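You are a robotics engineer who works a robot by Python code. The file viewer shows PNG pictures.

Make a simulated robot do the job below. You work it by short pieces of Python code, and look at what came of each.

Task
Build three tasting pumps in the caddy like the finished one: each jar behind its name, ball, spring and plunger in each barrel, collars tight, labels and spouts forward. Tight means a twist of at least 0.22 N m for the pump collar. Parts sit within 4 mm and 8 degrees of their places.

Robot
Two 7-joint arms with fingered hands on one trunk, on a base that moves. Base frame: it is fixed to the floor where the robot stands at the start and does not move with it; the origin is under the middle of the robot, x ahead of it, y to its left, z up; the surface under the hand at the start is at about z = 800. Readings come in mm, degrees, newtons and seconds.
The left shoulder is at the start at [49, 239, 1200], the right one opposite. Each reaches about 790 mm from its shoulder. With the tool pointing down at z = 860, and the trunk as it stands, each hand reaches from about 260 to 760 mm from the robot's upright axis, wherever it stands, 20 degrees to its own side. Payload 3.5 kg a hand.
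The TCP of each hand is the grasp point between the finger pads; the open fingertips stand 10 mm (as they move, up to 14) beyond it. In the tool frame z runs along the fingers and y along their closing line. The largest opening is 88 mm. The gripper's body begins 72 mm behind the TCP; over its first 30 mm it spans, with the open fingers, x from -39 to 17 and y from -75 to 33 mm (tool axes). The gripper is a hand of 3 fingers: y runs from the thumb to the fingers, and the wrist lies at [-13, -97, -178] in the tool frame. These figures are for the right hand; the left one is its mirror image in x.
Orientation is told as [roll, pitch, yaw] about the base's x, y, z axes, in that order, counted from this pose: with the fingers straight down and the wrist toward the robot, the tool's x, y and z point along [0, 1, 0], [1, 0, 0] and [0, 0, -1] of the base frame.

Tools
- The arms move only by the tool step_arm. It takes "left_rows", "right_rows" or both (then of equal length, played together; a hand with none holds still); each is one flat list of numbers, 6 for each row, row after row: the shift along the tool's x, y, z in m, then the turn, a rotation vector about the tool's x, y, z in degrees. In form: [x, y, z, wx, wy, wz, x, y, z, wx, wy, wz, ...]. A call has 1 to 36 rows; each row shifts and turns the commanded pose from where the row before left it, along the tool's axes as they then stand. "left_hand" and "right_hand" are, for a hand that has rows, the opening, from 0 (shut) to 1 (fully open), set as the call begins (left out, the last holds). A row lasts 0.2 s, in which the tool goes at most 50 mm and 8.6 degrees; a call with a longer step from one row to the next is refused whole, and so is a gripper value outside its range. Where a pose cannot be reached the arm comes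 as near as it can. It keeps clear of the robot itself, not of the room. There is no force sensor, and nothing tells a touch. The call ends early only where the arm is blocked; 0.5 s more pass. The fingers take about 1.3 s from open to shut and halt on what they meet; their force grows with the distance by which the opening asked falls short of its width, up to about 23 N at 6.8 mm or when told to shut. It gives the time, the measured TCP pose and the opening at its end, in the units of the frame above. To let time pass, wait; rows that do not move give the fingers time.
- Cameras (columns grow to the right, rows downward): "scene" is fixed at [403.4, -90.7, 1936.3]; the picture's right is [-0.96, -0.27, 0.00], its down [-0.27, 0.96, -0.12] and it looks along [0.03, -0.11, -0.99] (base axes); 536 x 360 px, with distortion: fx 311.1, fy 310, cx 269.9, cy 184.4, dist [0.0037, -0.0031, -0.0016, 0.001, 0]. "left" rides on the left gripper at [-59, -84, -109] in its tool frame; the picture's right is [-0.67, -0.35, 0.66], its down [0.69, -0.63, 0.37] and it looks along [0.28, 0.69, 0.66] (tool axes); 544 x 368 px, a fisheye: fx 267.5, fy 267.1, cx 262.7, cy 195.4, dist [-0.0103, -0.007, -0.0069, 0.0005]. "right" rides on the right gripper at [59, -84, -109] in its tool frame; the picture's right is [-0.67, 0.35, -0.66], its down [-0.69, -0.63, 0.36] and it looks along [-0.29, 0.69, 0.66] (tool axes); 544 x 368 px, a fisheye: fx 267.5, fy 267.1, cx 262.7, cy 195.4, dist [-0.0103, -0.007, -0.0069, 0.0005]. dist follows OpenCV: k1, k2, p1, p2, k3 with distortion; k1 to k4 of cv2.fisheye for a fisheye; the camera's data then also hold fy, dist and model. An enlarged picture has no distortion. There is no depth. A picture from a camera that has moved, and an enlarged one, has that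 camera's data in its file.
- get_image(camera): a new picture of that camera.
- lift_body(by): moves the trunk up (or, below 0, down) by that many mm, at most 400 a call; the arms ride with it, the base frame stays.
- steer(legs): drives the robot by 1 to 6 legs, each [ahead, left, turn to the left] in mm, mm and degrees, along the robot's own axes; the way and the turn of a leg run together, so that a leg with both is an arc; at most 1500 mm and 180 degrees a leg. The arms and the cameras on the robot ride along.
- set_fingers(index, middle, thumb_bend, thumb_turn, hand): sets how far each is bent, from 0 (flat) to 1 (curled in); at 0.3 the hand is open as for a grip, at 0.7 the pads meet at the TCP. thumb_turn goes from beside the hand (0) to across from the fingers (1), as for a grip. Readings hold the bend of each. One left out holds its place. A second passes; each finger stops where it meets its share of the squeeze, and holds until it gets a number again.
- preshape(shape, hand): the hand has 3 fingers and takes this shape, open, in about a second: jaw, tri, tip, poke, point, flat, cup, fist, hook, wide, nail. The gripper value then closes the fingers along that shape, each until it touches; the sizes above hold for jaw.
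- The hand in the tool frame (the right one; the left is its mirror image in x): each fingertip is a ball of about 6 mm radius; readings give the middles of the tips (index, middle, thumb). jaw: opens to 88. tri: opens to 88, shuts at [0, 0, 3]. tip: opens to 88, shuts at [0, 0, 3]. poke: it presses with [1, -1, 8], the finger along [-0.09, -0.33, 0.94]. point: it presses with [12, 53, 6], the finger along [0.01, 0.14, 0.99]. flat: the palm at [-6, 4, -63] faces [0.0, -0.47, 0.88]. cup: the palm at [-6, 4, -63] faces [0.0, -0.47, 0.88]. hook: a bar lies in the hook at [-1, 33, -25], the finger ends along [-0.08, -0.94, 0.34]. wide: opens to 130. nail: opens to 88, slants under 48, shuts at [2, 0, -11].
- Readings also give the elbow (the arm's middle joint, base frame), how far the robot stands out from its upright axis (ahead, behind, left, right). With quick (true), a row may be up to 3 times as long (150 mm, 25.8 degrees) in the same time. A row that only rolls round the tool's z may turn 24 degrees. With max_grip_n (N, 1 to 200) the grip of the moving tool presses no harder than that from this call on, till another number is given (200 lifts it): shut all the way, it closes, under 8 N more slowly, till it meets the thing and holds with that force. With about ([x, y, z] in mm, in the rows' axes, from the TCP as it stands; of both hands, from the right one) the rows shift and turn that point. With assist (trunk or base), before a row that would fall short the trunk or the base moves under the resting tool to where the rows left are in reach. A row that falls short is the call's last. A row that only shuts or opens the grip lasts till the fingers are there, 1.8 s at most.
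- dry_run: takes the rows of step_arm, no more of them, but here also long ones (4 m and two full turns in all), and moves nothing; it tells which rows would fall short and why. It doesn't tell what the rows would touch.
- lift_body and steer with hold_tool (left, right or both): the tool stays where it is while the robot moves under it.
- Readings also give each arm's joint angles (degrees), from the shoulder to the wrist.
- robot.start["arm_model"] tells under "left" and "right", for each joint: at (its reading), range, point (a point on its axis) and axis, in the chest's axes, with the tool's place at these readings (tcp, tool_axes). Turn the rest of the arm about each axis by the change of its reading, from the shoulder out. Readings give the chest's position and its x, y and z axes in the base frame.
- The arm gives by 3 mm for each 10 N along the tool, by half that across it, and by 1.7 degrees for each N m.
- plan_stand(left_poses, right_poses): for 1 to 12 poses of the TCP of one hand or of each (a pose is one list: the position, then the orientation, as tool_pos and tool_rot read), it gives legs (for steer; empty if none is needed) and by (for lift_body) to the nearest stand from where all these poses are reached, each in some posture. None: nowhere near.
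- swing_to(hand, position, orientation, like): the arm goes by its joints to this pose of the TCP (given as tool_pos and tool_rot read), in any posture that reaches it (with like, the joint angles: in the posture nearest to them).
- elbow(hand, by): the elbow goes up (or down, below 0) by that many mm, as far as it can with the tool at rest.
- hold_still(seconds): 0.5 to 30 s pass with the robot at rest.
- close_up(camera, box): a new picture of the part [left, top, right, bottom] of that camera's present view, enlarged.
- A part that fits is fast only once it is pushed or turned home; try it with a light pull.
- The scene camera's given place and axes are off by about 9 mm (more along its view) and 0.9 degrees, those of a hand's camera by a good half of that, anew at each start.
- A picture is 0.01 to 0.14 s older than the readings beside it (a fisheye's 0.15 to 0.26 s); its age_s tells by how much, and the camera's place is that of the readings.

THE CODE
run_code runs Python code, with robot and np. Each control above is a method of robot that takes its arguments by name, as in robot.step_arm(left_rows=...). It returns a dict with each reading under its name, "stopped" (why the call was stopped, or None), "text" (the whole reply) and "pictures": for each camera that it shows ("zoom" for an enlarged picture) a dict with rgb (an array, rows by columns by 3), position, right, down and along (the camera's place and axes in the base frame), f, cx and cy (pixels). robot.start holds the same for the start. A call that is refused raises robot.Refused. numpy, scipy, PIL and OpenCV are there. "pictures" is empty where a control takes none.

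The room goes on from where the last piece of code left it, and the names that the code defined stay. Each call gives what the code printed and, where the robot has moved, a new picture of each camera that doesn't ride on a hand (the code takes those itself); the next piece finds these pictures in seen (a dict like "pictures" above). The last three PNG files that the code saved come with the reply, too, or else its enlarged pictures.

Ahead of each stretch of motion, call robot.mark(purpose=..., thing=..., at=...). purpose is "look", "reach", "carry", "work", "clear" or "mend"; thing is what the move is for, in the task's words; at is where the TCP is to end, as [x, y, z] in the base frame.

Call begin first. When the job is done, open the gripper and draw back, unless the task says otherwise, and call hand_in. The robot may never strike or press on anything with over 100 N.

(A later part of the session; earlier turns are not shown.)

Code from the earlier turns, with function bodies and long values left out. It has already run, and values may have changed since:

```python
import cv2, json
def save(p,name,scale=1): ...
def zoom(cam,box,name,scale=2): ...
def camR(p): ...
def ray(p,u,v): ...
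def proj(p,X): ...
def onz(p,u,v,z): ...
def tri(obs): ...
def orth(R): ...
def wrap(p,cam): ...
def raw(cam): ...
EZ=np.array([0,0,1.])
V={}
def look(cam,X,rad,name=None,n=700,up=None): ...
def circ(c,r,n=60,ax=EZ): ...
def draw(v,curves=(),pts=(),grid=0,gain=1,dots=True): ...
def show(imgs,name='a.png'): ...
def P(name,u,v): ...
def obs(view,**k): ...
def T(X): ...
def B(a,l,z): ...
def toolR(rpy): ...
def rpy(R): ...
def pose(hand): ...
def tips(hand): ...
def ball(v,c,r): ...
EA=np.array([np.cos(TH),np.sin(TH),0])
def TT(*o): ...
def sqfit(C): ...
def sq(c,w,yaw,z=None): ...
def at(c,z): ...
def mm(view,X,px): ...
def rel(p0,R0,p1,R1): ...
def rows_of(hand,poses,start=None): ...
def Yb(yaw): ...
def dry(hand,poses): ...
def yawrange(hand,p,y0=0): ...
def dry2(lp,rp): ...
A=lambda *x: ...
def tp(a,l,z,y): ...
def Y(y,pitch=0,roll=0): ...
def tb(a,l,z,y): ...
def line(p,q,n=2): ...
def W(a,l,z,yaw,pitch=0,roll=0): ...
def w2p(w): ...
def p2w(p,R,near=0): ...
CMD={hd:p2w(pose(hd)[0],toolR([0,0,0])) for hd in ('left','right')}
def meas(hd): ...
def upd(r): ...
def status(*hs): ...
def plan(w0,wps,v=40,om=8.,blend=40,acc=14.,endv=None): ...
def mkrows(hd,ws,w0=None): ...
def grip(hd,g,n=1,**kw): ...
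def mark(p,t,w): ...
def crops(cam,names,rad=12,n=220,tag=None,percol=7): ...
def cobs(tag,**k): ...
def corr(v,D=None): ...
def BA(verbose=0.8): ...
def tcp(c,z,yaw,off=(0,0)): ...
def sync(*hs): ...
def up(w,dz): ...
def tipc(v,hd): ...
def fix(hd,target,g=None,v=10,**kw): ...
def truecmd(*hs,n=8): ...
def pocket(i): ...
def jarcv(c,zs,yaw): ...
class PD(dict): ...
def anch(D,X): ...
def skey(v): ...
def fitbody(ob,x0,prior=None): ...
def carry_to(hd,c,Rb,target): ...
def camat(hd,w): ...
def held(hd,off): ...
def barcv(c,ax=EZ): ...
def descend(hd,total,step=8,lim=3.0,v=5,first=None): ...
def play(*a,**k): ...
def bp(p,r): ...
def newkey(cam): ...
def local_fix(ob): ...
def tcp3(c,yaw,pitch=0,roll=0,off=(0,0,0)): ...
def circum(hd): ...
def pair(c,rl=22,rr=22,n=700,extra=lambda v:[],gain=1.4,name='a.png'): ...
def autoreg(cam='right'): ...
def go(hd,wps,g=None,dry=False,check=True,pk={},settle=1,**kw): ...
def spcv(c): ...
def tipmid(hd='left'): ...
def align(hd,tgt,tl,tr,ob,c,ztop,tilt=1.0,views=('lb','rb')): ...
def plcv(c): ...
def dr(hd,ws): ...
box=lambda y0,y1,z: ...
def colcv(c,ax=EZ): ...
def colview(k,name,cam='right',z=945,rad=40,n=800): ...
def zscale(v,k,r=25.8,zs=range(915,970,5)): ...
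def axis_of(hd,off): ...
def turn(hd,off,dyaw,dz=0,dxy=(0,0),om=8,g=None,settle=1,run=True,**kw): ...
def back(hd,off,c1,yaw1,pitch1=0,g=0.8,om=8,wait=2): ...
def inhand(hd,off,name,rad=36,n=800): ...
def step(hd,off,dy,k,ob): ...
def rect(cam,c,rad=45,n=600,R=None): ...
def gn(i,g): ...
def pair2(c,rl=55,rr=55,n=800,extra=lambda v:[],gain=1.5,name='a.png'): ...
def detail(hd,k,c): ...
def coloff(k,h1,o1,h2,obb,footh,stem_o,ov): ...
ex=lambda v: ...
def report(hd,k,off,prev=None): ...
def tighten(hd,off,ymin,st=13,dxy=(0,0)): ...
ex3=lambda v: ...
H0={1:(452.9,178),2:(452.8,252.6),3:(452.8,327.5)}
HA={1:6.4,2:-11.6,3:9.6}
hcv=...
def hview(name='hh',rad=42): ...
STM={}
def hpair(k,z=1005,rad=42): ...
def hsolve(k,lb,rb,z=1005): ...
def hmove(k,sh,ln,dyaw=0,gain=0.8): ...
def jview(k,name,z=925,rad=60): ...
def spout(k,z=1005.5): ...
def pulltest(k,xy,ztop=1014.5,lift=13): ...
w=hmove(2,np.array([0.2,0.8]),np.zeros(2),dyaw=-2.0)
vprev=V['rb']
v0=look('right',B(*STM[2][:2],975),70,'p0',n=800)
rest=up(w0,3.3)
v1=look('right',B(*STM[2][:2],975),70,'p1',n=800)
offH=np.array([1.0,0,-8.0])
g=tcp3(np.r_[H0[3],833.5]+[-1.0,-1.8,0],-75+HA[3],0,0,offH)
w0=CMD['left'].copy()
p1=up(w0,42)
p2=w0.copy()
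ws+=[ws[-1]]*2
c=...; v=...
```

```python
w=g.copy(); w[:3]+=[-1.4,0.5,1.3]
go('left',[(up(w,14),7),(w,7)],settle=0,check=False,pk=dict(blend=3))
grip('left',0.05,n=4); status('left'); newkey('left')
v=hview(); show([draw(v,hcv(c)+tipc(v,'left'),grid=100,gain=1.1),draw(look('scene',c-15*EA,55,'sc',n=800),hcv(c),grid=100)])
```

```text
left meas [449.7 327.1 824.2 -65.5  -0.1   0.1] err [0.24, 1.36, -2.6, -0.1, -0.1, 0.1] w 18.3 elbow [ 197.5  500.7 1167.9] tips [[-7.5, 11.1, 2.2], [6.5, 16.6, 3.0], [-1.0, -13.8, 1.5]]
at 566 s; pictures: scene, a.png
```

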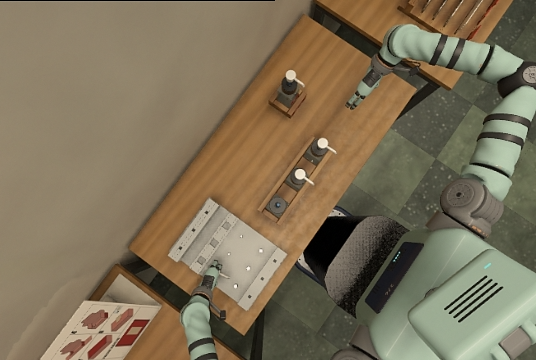

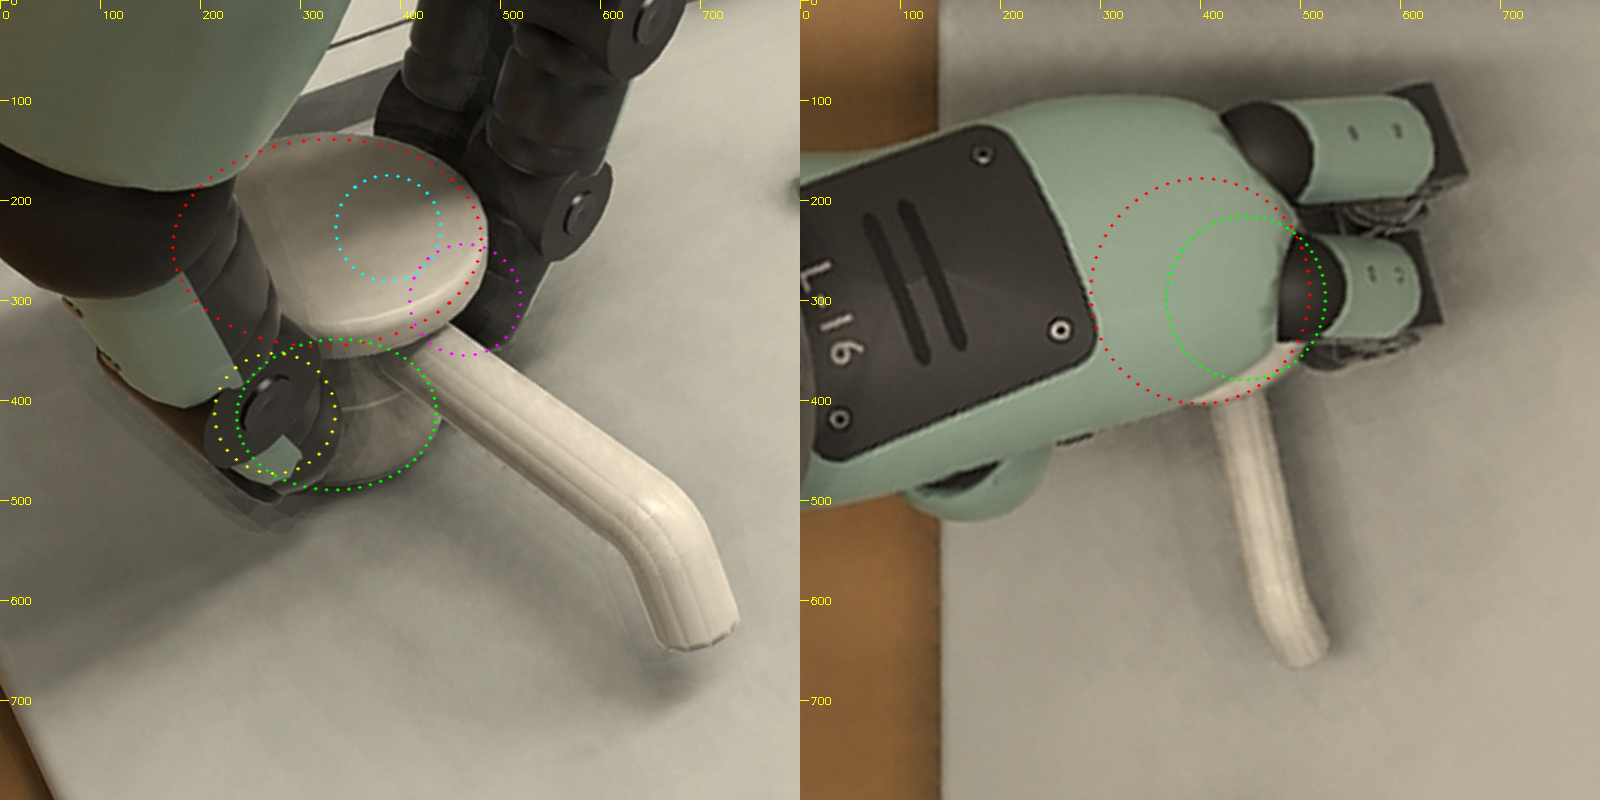

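```python
offH=np.array([1.3,1.0,-10.5])
hv=tcp3(np.r_[STM[1][:2],1000+27+5]+[-2.0,-2.5,0.5],-76.6,0,0,offH); print(hv)
w0=CMD['left'].copy(); m0=up(w0,25); m1=up(w0,195); m1[1]-=70; m2=up(hv,20); 
mark('carry','pump head',up(hv,-18))
r=go('left',[(m0,10),(m1,40),(m2,42),(hv,8)],settle=2,pk=dict(blend=[10,70,14]))
if r is not None:
    status('left'); c=hpair(1); show([spout(1,1024)],'b.png')
```

```text
[ 409.4   16.8 1022.   -76.6    0.     0. ]
dry 18 rows (every 1): every row is in reach
left meas [ 409.1   17.8 1019.7  -76.7   -0.1    0.2] err [-0.29, 1.03, -2.3, -0.1, -0.1, 0.2] w 17.7 elbow [ 311.8  377.6 1287.5] tips [[-6.8, 11.1, 1.9], [8.1, 16.0, 1.9], [1.2, -13.5, 2.0]]
right:t570.8 shift [-0.0, -0.3, 0.1, 0.0, 0.0, -0.1] maxres 0.2
at 571 s; pictures: scene, a.png, b.png
```

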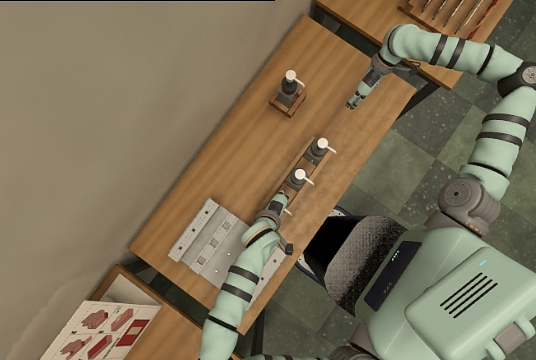

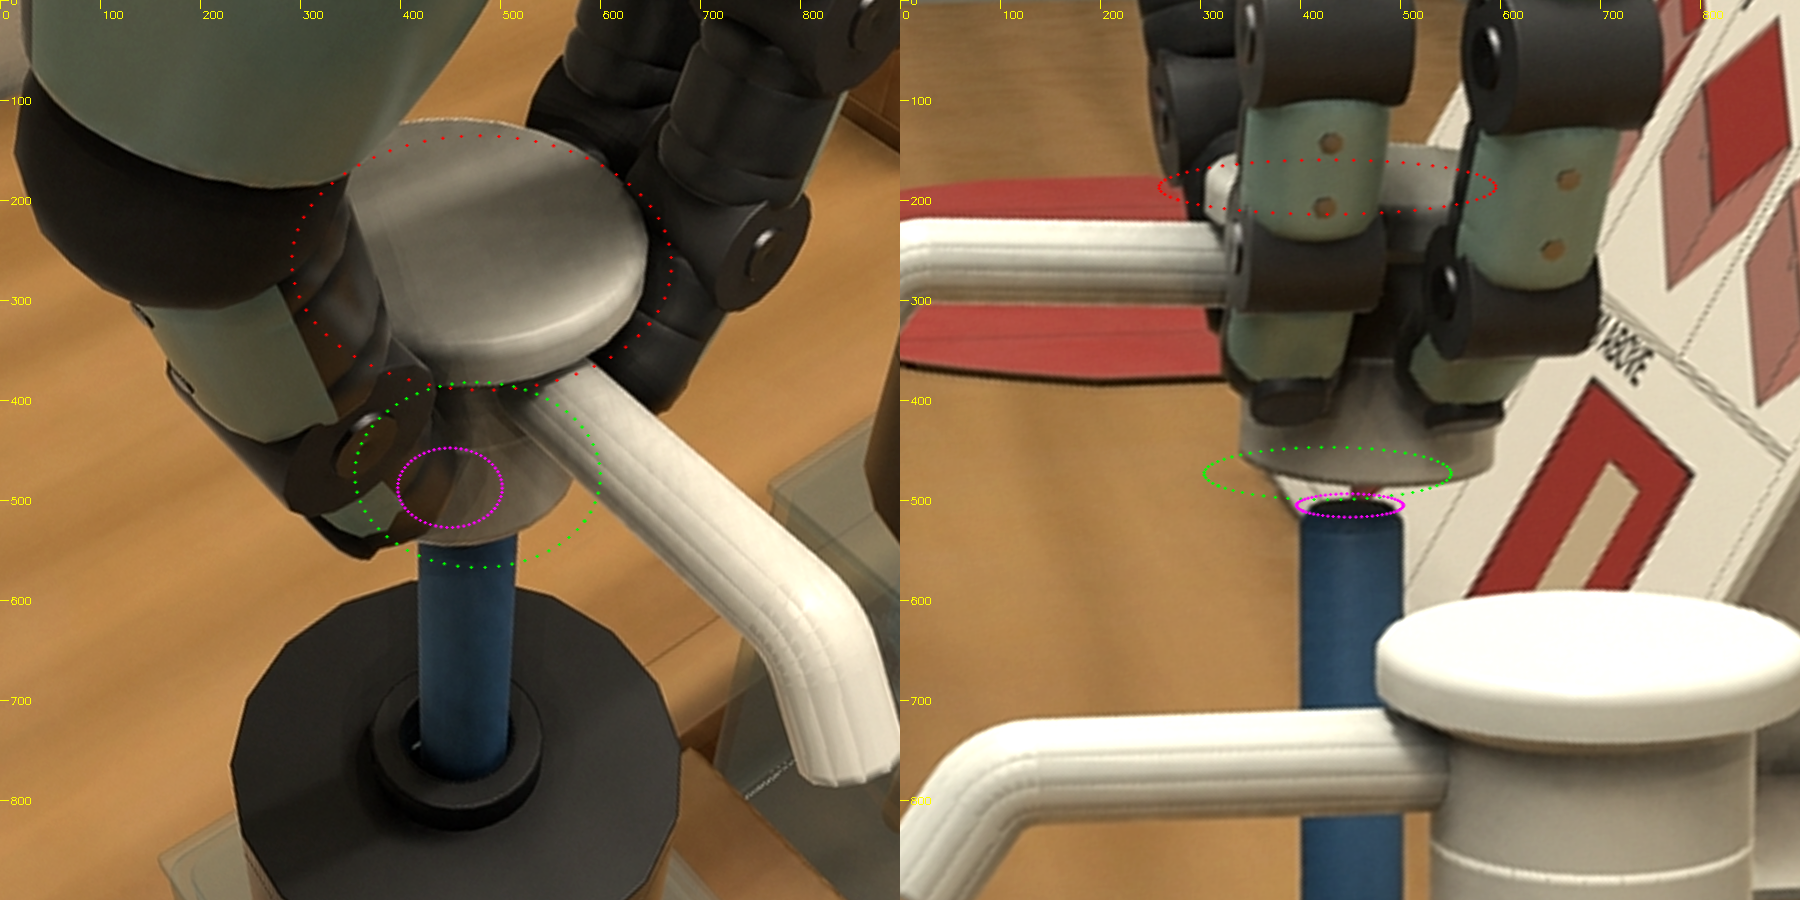

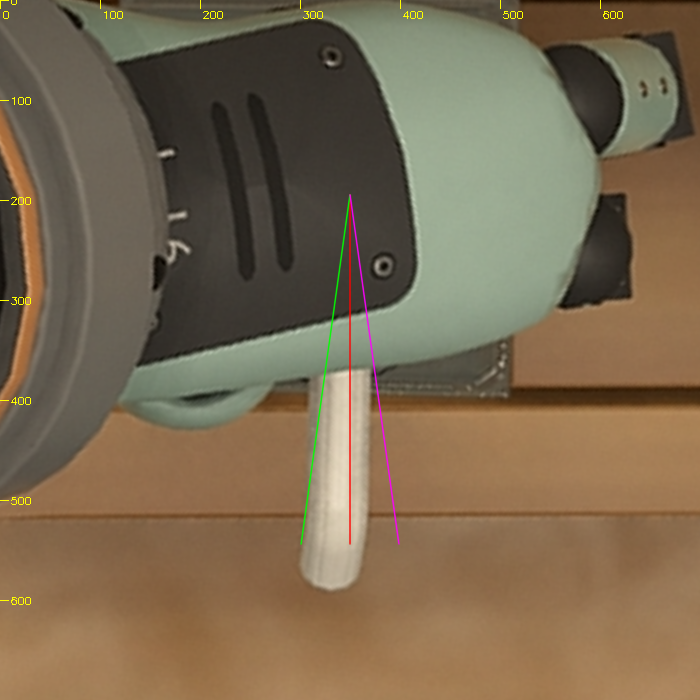

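```python
sh,ln=hsolve(1,(457,450,468),(474,467,451)); print(sh,ln)
w=hmove(1,sh,ln,dyaw=1.0); print(w-CMD['left'])
go('left',[(up(w,-1),2),(up(w,-5),3),(up(w,-9),3)],settle=2,check=False,pk=dict(blend=1,om=3,v=10))
status('left'); c=hpair(1,1000); show([spout(1,1010)],'b.png')
```

```text
[-1.7 -0.9] [ 1.1 -2.5]
[-1.9 -0.4 -0.1  1.  -2.1  0.3]
left meas [ 407.6   18.5 1011.2  -75.7   -1.8    0.2] err [0.12, 2.01, -1.74, -0.11, 0.32, -0.15] w 18.2 elbow [ 311.2  381.4 1281.6] tips [[-7.8, 9.3, 1.9], [8.9, 15.6, 2.8], [0.0, -12.6, 1.3]]
right:t573.1 shift [-0.2, -0.3, -0.0, 0.0, 0.0, -0.1] maxres 0.2
at 573 s; pictures: scene, a.png, b.png
```

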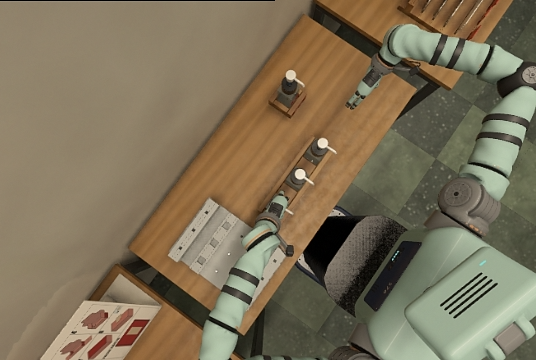

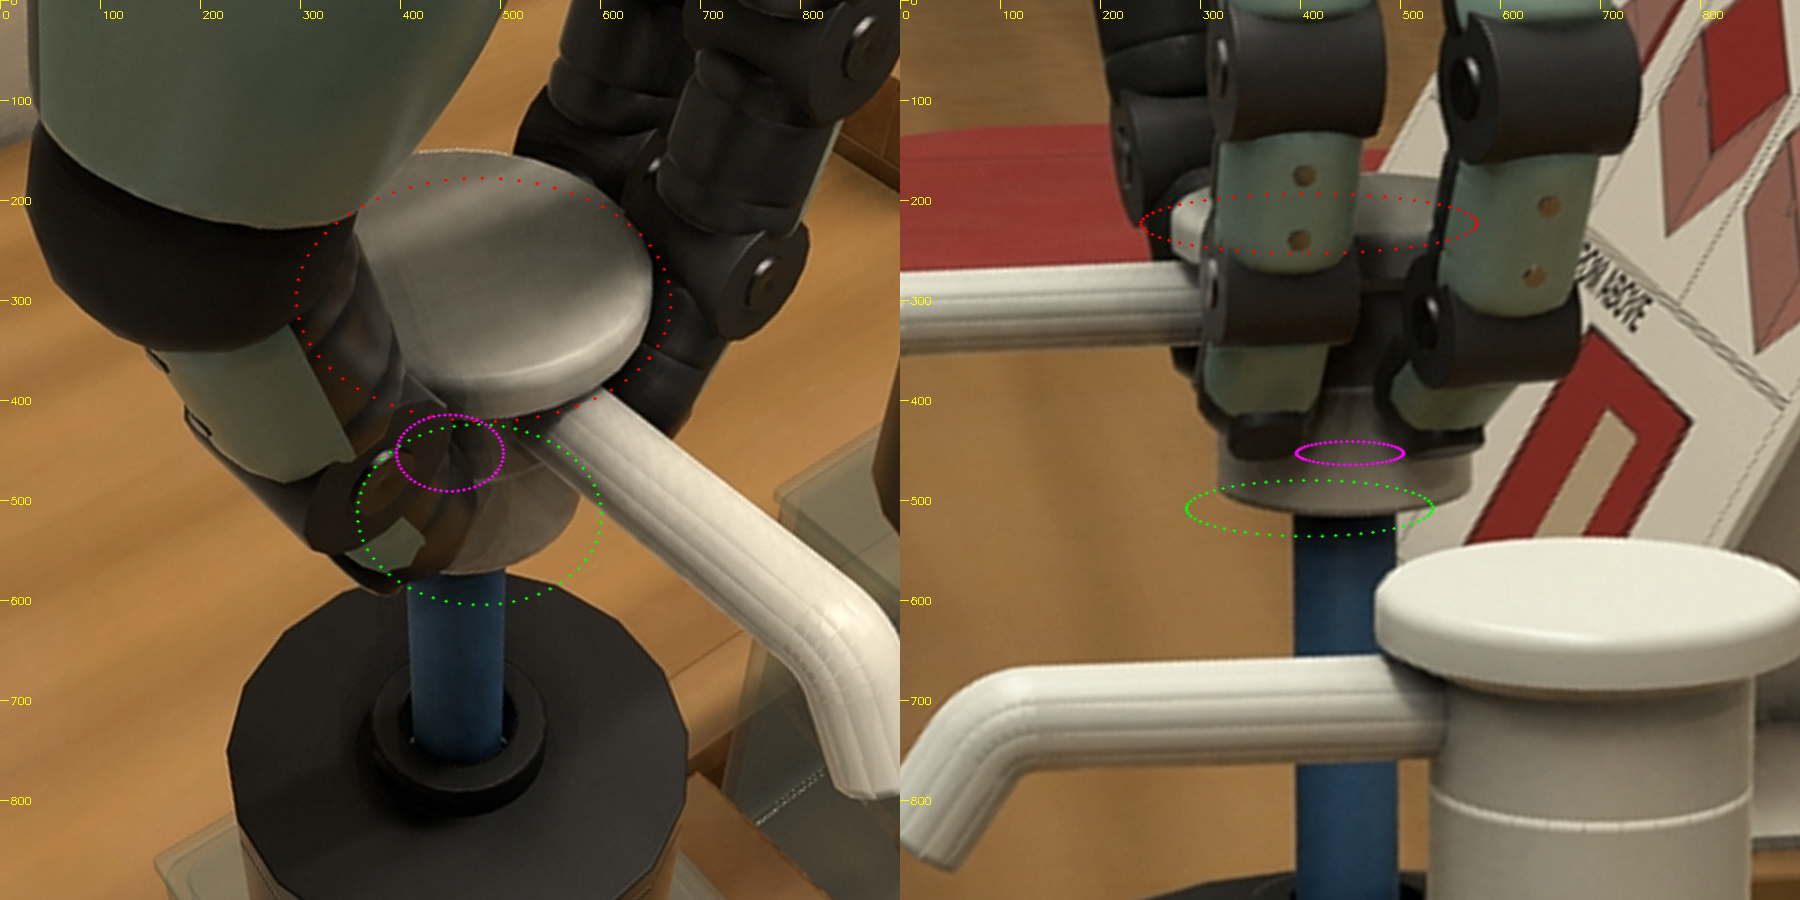

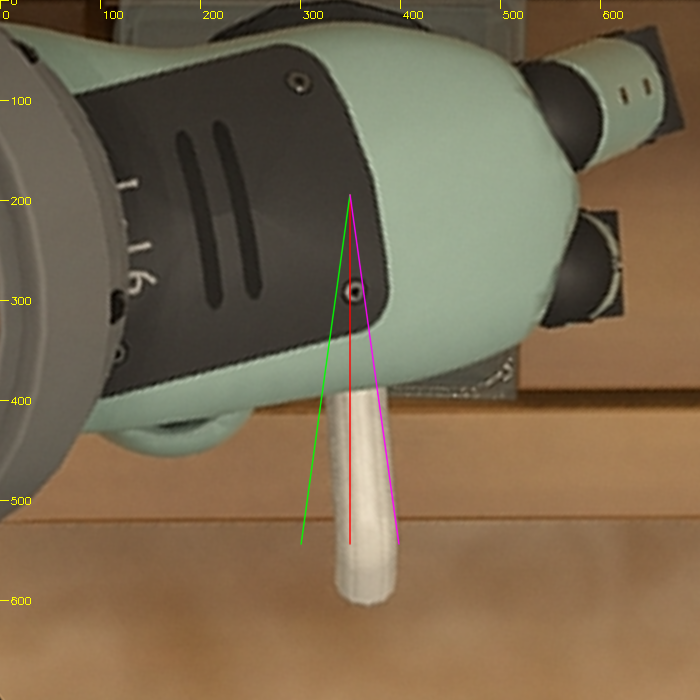

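```python
mark('work','pump head',up(CMD['left'],-14))
w=hmove(1,np.array([0.5,-0.3]),np.zeros(2),dyaw=-3.3)
go('left',[(up(w,-3),2.5),(up(w,-14),3)],settle=2,check=False,pk=dict(om=3,v=10,blend=1))
status('left'); c=hpair(1,1000); show([spout(1,1006)],'b.png')
```

```text
left meas [407.8  17.5 999.5 -78.7  -2.3   0.4] err [-0.3, 1.2, 0.56, 0.19, -0.18, 0.05] w 17.9 elbow [ 314.2  382.7 1266.1] tips [[-7.7, 9.6, 2.0], [5.6, 16.0, 2.3], [1.1, -11.5, 1.3]]
right:t575.2 shift [-0.4, -0.7, -0.0, 0.0, 0.0, -0.1] maxres 0.2
at 575 s; pictures: scene, a.png, b.png
```

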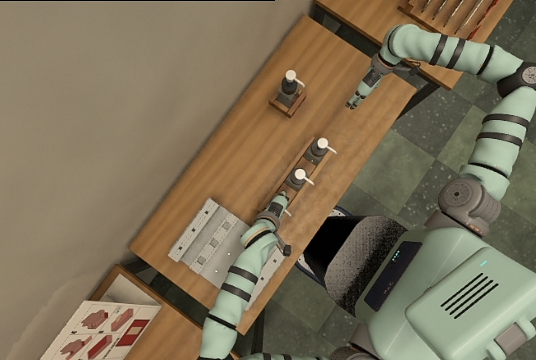

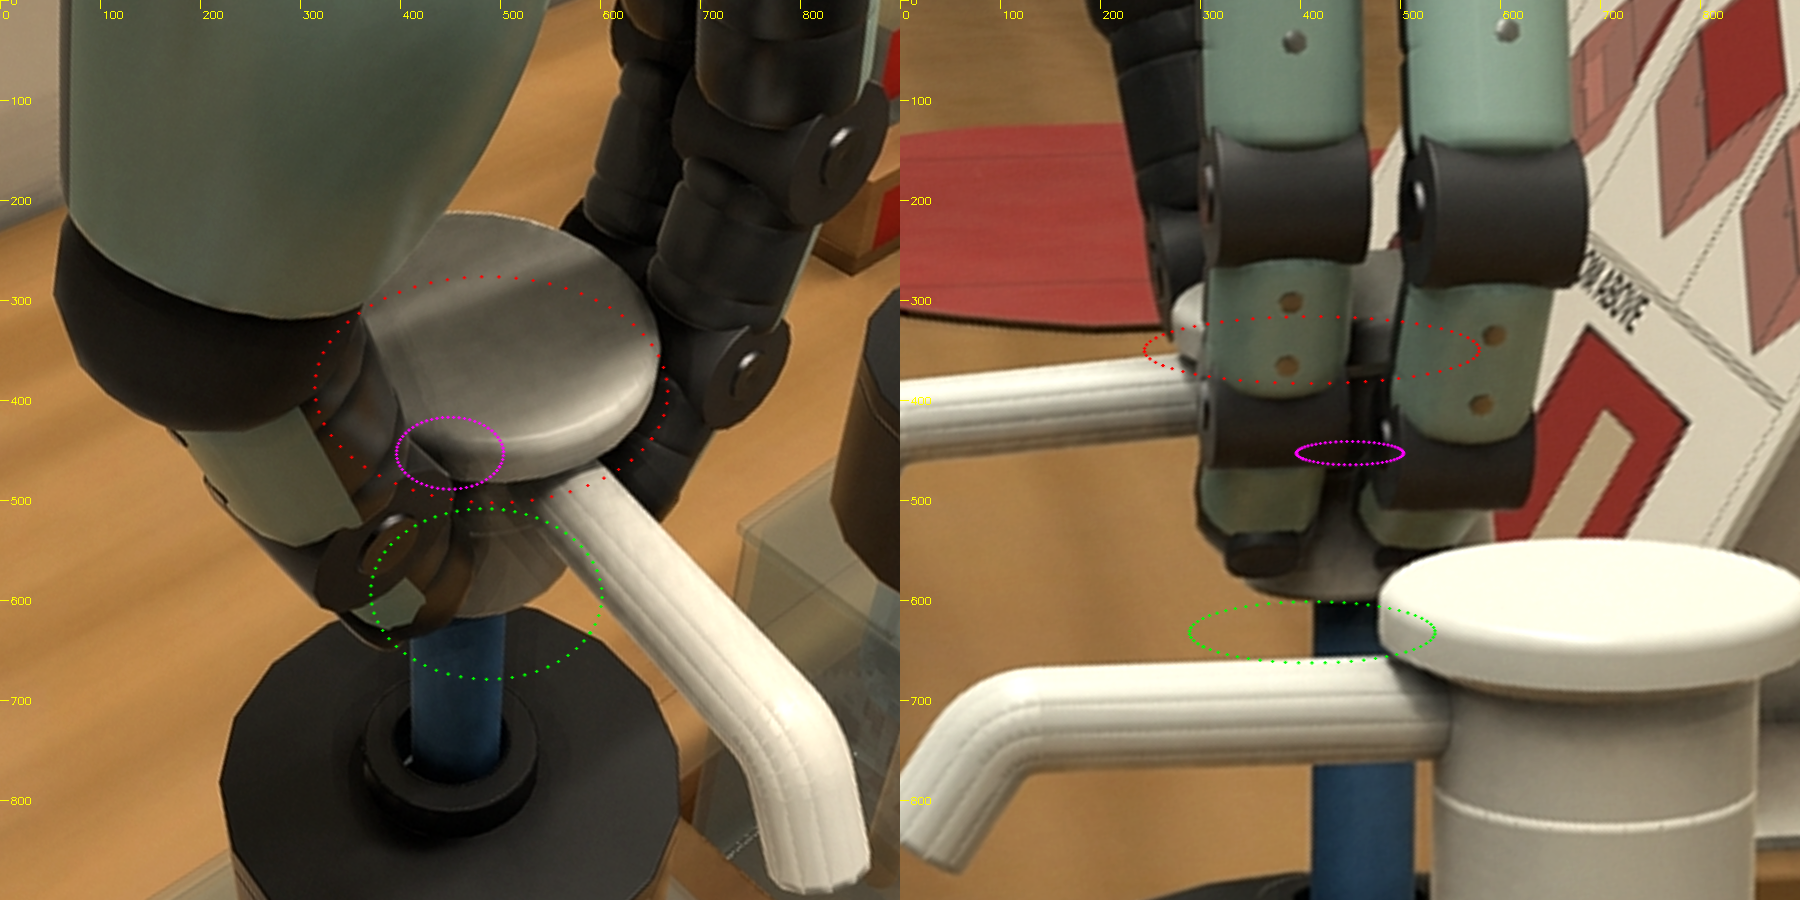

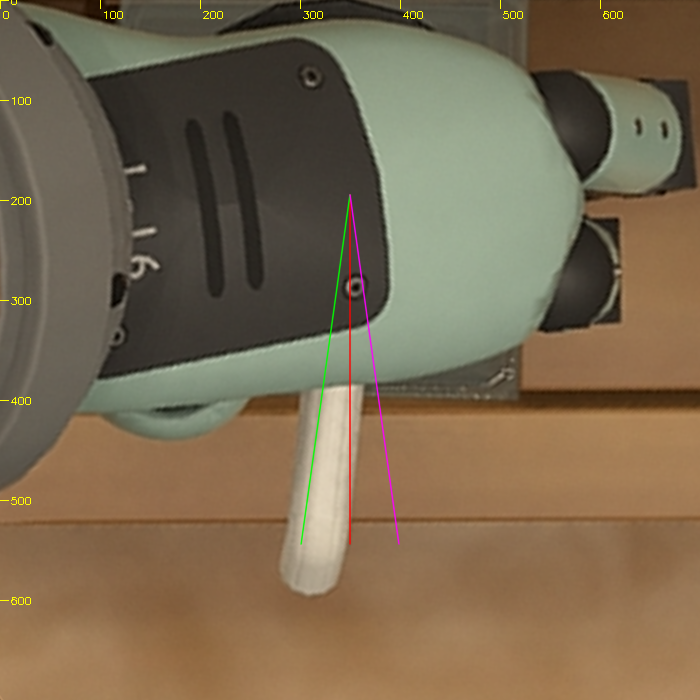

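```python
vprev=V['rb']
w=hmove(1,np.array([0.8,0]),np.zeros(2),dyaw=5.0)
go('left',[(up(w,-3.5),2.5)],settle=2,check=False,pk=dict(om=3,v=10))
status('left'); c=hpair(1,1000); show([spout(1,1006),cv2.resize(vprev['rgb'],(700,700)),cv2.resize(V['rb']['rgb'],(700,700))],'b.png')
```

```text
left meas [407.7  18.1 999.  -74.3  -2.6   0.4] err [-1.1, 1.95, 3.56, -0.41, -0.48, 0.05] w 17.9 elbow [ 315.4  382.7 1272.3] tips [[-7.7, 9.6, 2.0], [8.7, 15.0, 1.8], [-0.9, -10.2, 1.7]]
right:t577.1 shift [-0.4, -0.2, 0.1, 0.0, 0.0, -0.1] maxres 0.1
at 577 s; pictures: scene, a.png
```

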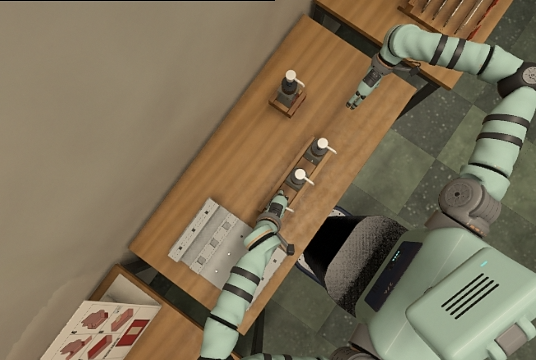

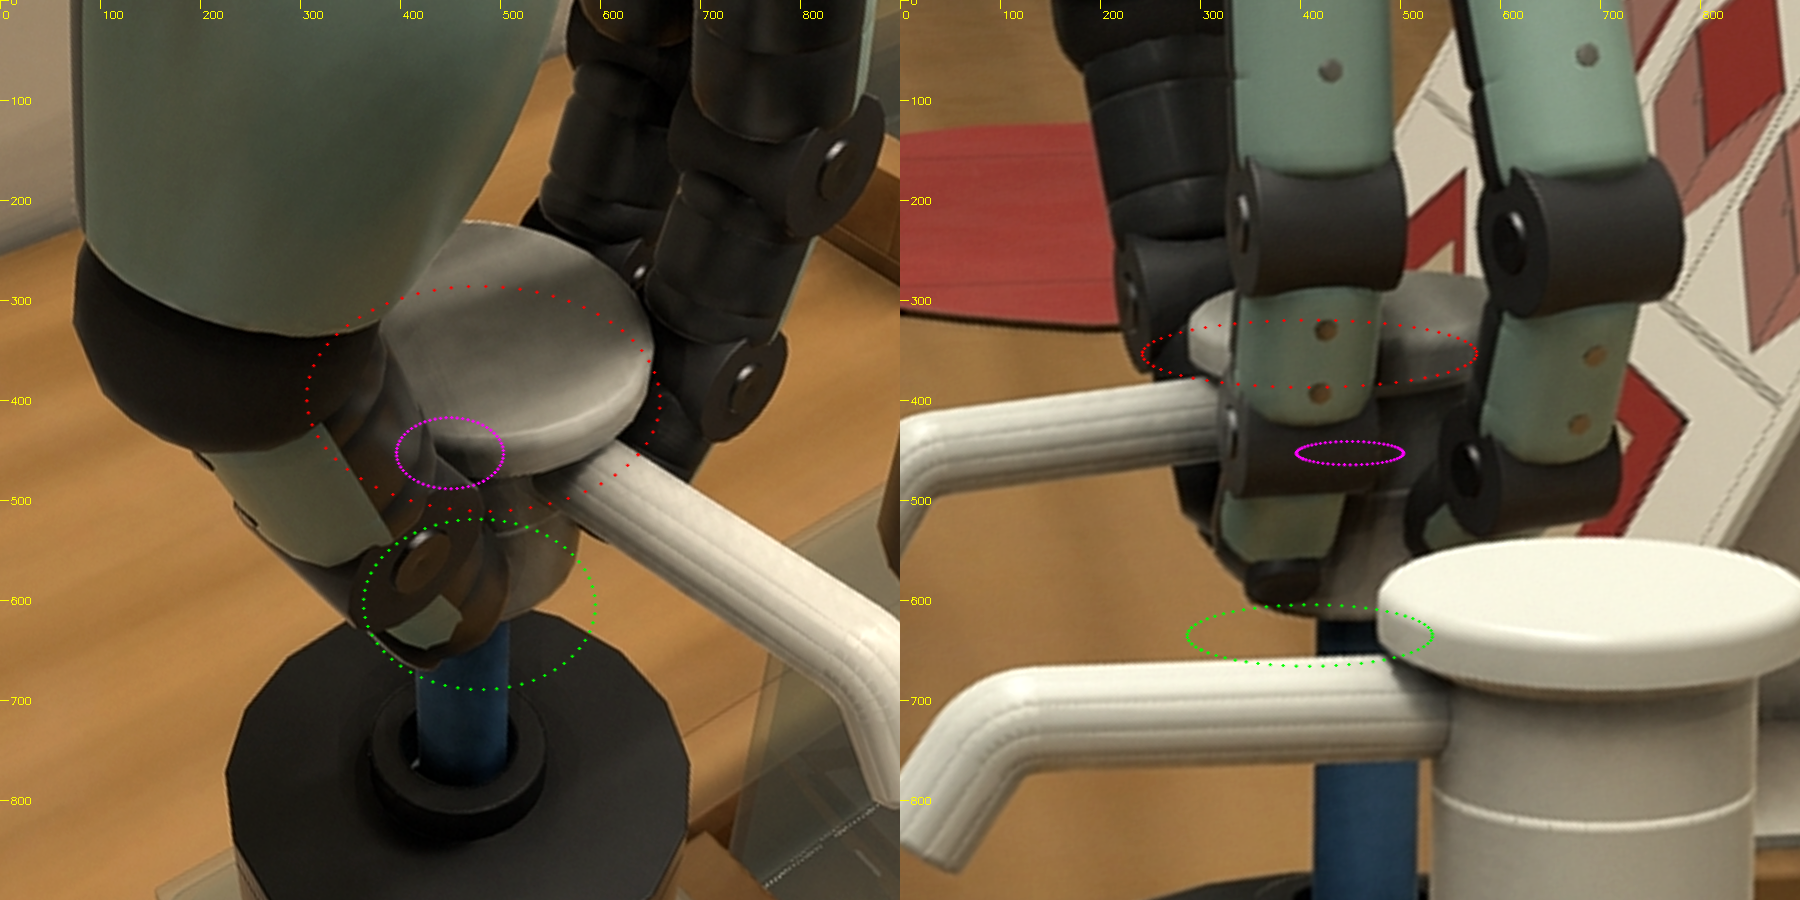

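```python
show([spout(1,1006),draw(look('right',B(*STM[1][:2],985),60,n=700),grid=100)],'c.png')
```

```text
at 577 s; pictures: c.png
```

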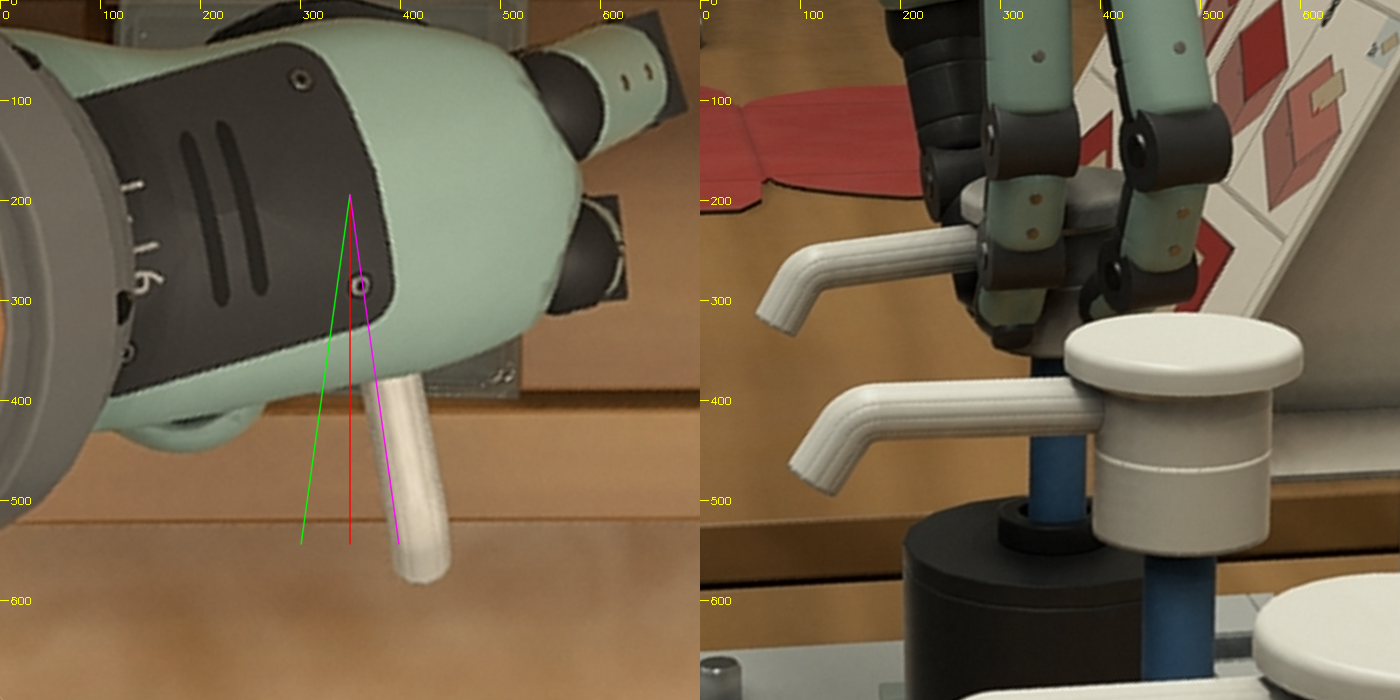

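```python
v0=look('right',B(*STM[1][:2],975),70,'p0',n=800)
rest=up(hmove(1,np.array([-0.8,0.5]),np.zeros(2),dyaw=-8.0),5.0)
go('left',[(rest,3),(up(rest,13),4)],settle=2,check=False,pk=dict(om=4,v=10,blend=1)); status('left'); autoreg(); newkey('left')
v1=look('right',B(*STM[1][:2],975),70,'p1',n=800)
show([draw(v0,grid=100,gain=1.3),draw(v1,grid=100,gain=1.3)],'a.png')
show([spout(1,1019),draw(look('left',B(*STM[1][:2],990),60,n=700),grid=100)],'c.png')
```

```text
left meas [ 407.    18.1 1010.4  -81.6   -1.9    0.3] err [-1.15, 1.28, -3.04, 0.29, 0.22, -0.05] w 17.4 elbow [ 312.4  383.2 1272.8] tips [[-6.9, 9.3, 1.8], [8.4, 16.7, 2.6], [3.3, -12.6, 1.5]]
right:t579.8 shift [0.0, 0.3, -0.6, 0.0, 0.1, -0.1] maxres 0.2
at 580 s; pictures: scene, a.png, c.png
```

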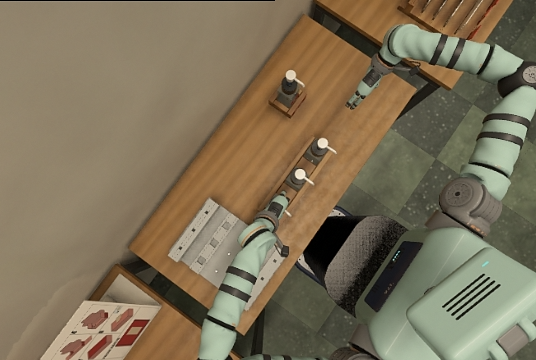

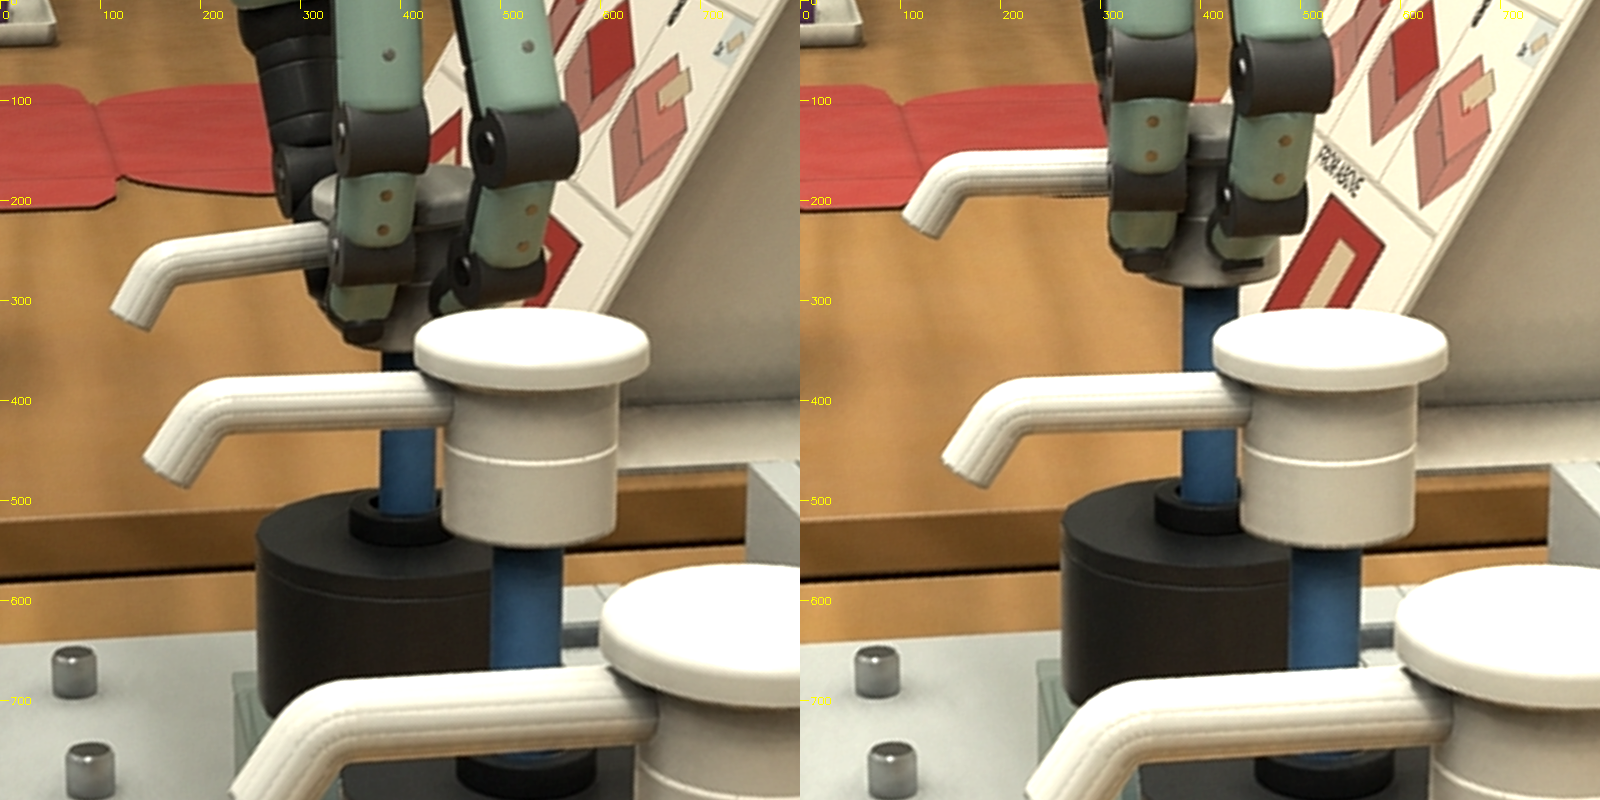

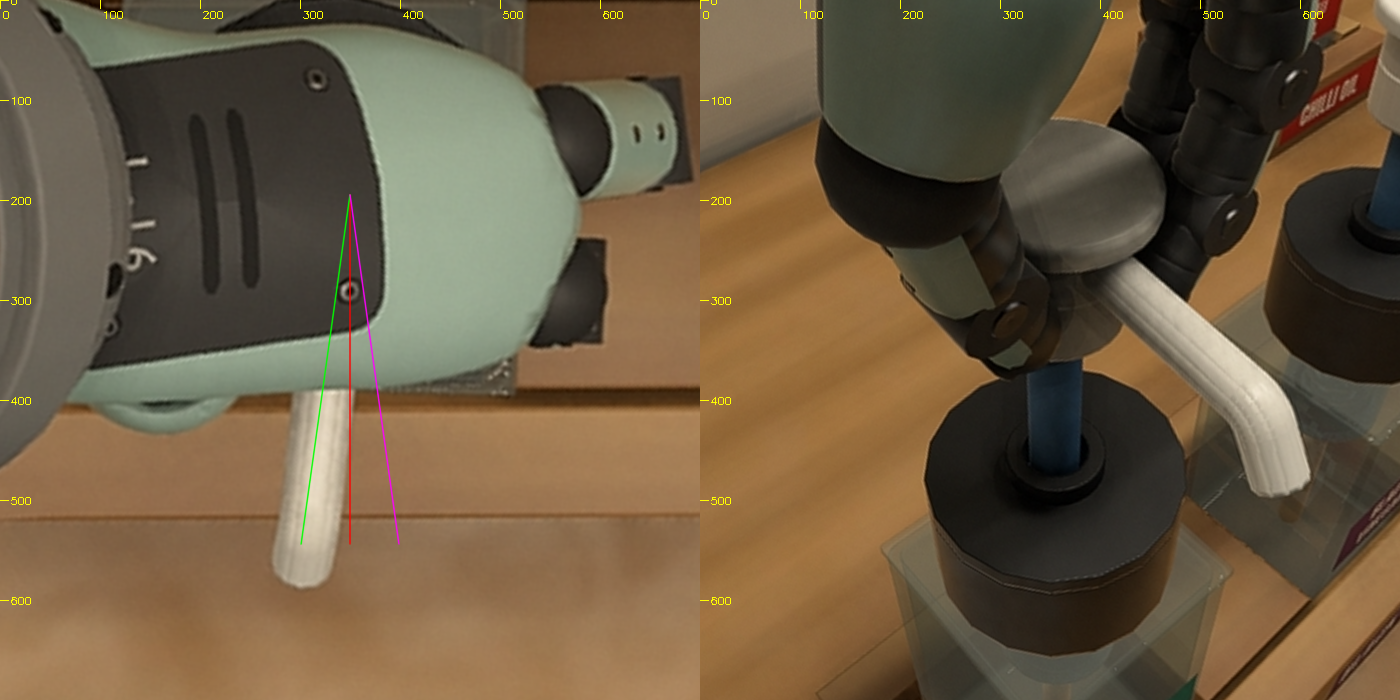

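```python
w=up(hmove(1,np.array([0.3,-0.3]),np.zeros(2),dyaw=4.0),-12.5)
go('left',[(w,4)],settle=2,check=False,pk=dict(om=4,v=10)); status('left'); autoreg()
show([spout(1,1006),draw(look('right',B(*STM[1][:2],975),70,n=700),grid=100,gain=1.3)],'a.png')
```

```text
left meas [ 408.1   17.6 1000.3  -77.7   -2.2    0.1] err [-0.29, 1.13, -0.64, 0.19, -0.08, -0.25] w 17.4 elbow [ 314.5  380.  1271.4] tips [[-6.9, 9.3, 1.8], [6.8, 15.9, 2.4], [0.6, -11.6, 1.1]]
right:t581.5 shift [-0.1, 0.2, -0.6, 0.0, 0.1, -0.1] maxres 0.2
at 581 s; pictures: scene, a.png
```

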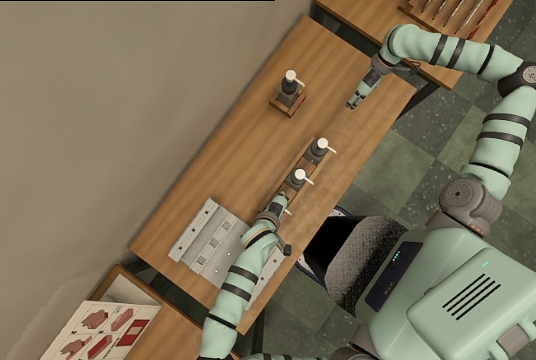

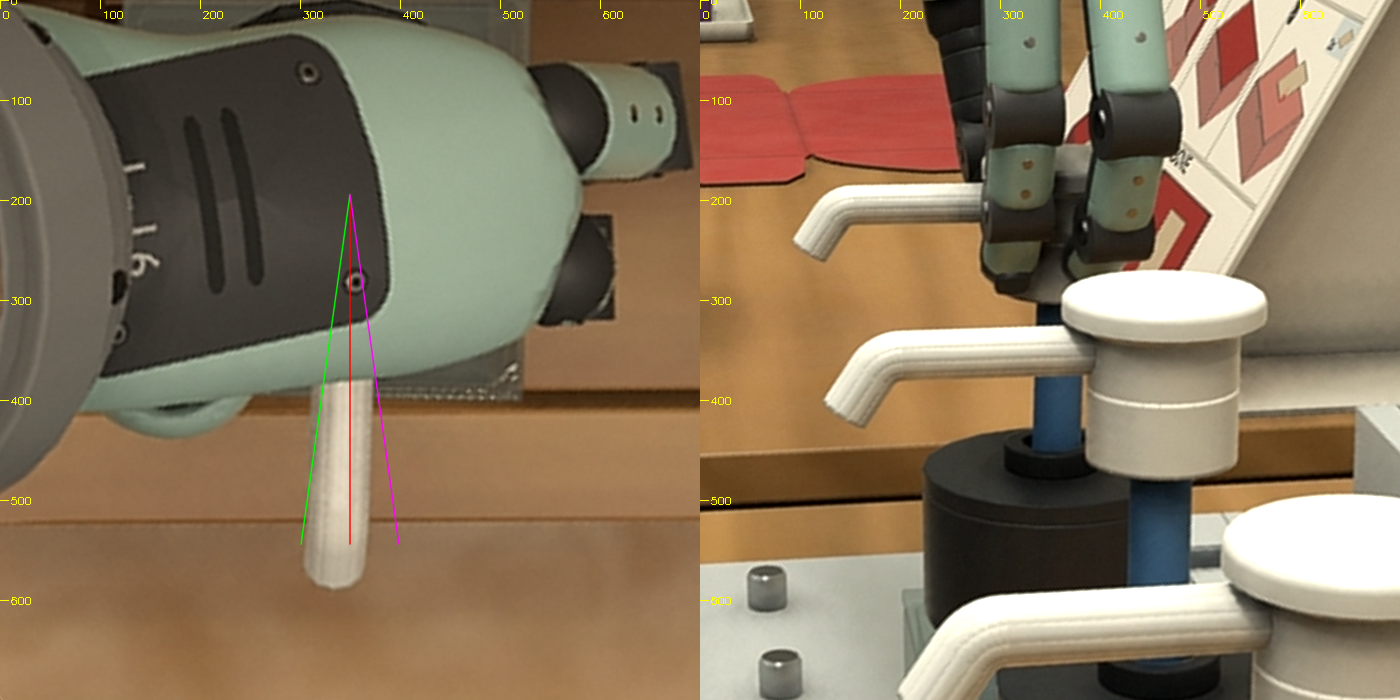

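```python
status()
print(CMD)
show([spout(1)],'a.png')
```

```text
left meas [ 408.1   17.6 1000.3  -77.7   -2.2    0.1] err [-0.29, 1.13, -0.64, 0.19, -0.08, -0.25] w 17.4 elbow [ 314.5  380.  1271.4] tips [[-6.9, 9.3, 1.8], [6.8, 15.9, 2.4], [0.6, -11.6, 1.1]]
right meas [ 402.8 -398.4  995.5   81.4   -0.5    0.1] err [2.83, 1.61, -4.5, -0.6, -0.5, 0.1] w 64.8 elbow [ 120.  -531.9 1229.7] tips [[5.1, 38.2, 4.3], [-8.6, 37.9, 4.3], [0.0, -39.4, 2.0]]
{'left': array([ 408.3,   16.4, 1000.9,  -77.9,   -2.1,    0.3]), 'right': array([ 400., -400., 1000.,   82.,    0.,    0.])}
at 581 s; pictures: a.png
```

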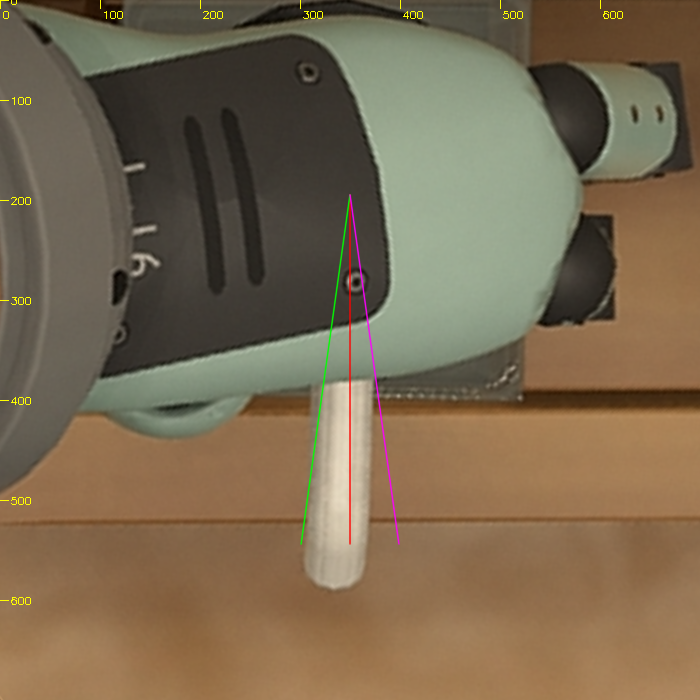

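```python
mark('clear','pump head',W(400,195,1040,-82))
grip('left',0.5,n=3)
status()
show([spout(1)],'a.png')
```

```text
left meas [408.7  18.6 998.3 -77.8  -1.9   0.2] err [0.4, 2.14, -2.64, 0.09, 0.22, -0.15] w 43.2 elbow [ 313.8  379.8 1273.3] tips [[-8.6, 28.1, 2.4], [6.8, 27.7, 3.0], [0.3, -29.0, 3.4]]
right meas [ 402.7 -398.4  995.6   81.4   -0.5    0.1] err [2.74, 1.58, -4.4, -0.6, -0.5, 0.1] w 64.8 elbow [ 120.  -531.9 1229.7] tips [[5.1, 38.2, 4.3], [-8.6, 37.9, 4.3], [0.0, -39.4, 2.0]]
at 583 s; pictures: scene, a.png
```

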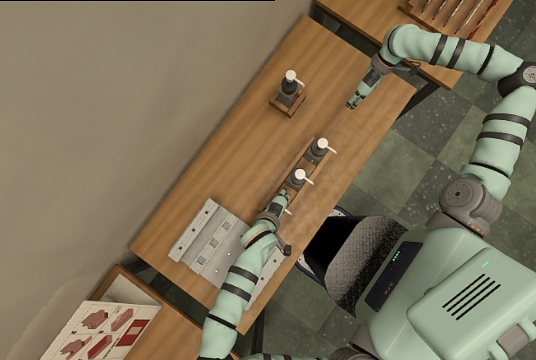

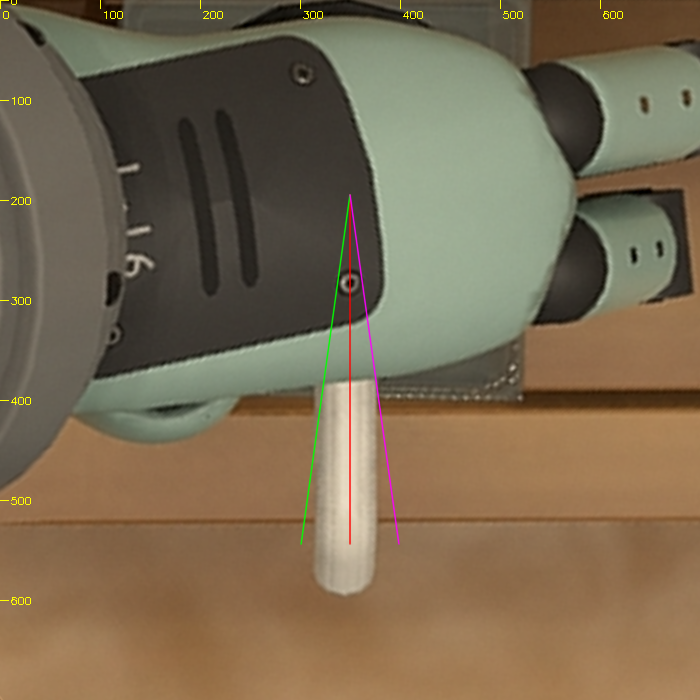

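```python
w0=CMD['left'].copy()
go('left',[(up(w0,48),16),W(400,195,1050,-82)],g=0.7)
status()
print(autoreg())
show([spout(1),spout(2),spout(3)],'a.png')
```

```text
dry 10 rows (every 1): every row is in reach
left meas [ 398.5  195.8 1045.   -81.9   -0.4   -0.1] err [-1.49, 0.82, -5.0, 0.1, -0.4, -0.1] w 62.5 elbow [ 195.5  493.2 1282.8] tips [[-8.3, 35.9, 2.5], [6.1, 37.1, 3.1], [0.7, -38.0, 2.5]]
right meas [ 402.8 -398.1  995.7   81.4   -0.5    0.1] err [2.82, 1.93, -4.3, -0.6, -0.5, 0.1] w 64.8 elbow [ 118.7 -532.7 1231.8] tips [[5.1, 38.2, 4.3], [-8.6, 37.9, 4.3], [0.0, -39.4, 2.0]]
right:t585.5 shift [-0.1, 0.0, -0.4, 0.0, 0.1, -0.1] maxres 0.3
None
at 585 s; pictures: scene
```

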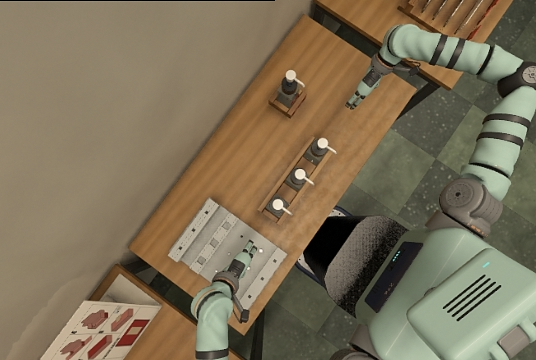

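```python
import inspect
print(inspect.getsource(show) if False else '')
show([spout(1),spout(2),spout(3)],'sp.png')
r1=look('right',B(414,-95,920),130,n=800)
r2=look('left',B(414,-95,920),150,n=800)
print(type(r1))
```

```text
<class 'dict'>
at 585 s; pictures: none, as the robot has not moved
```

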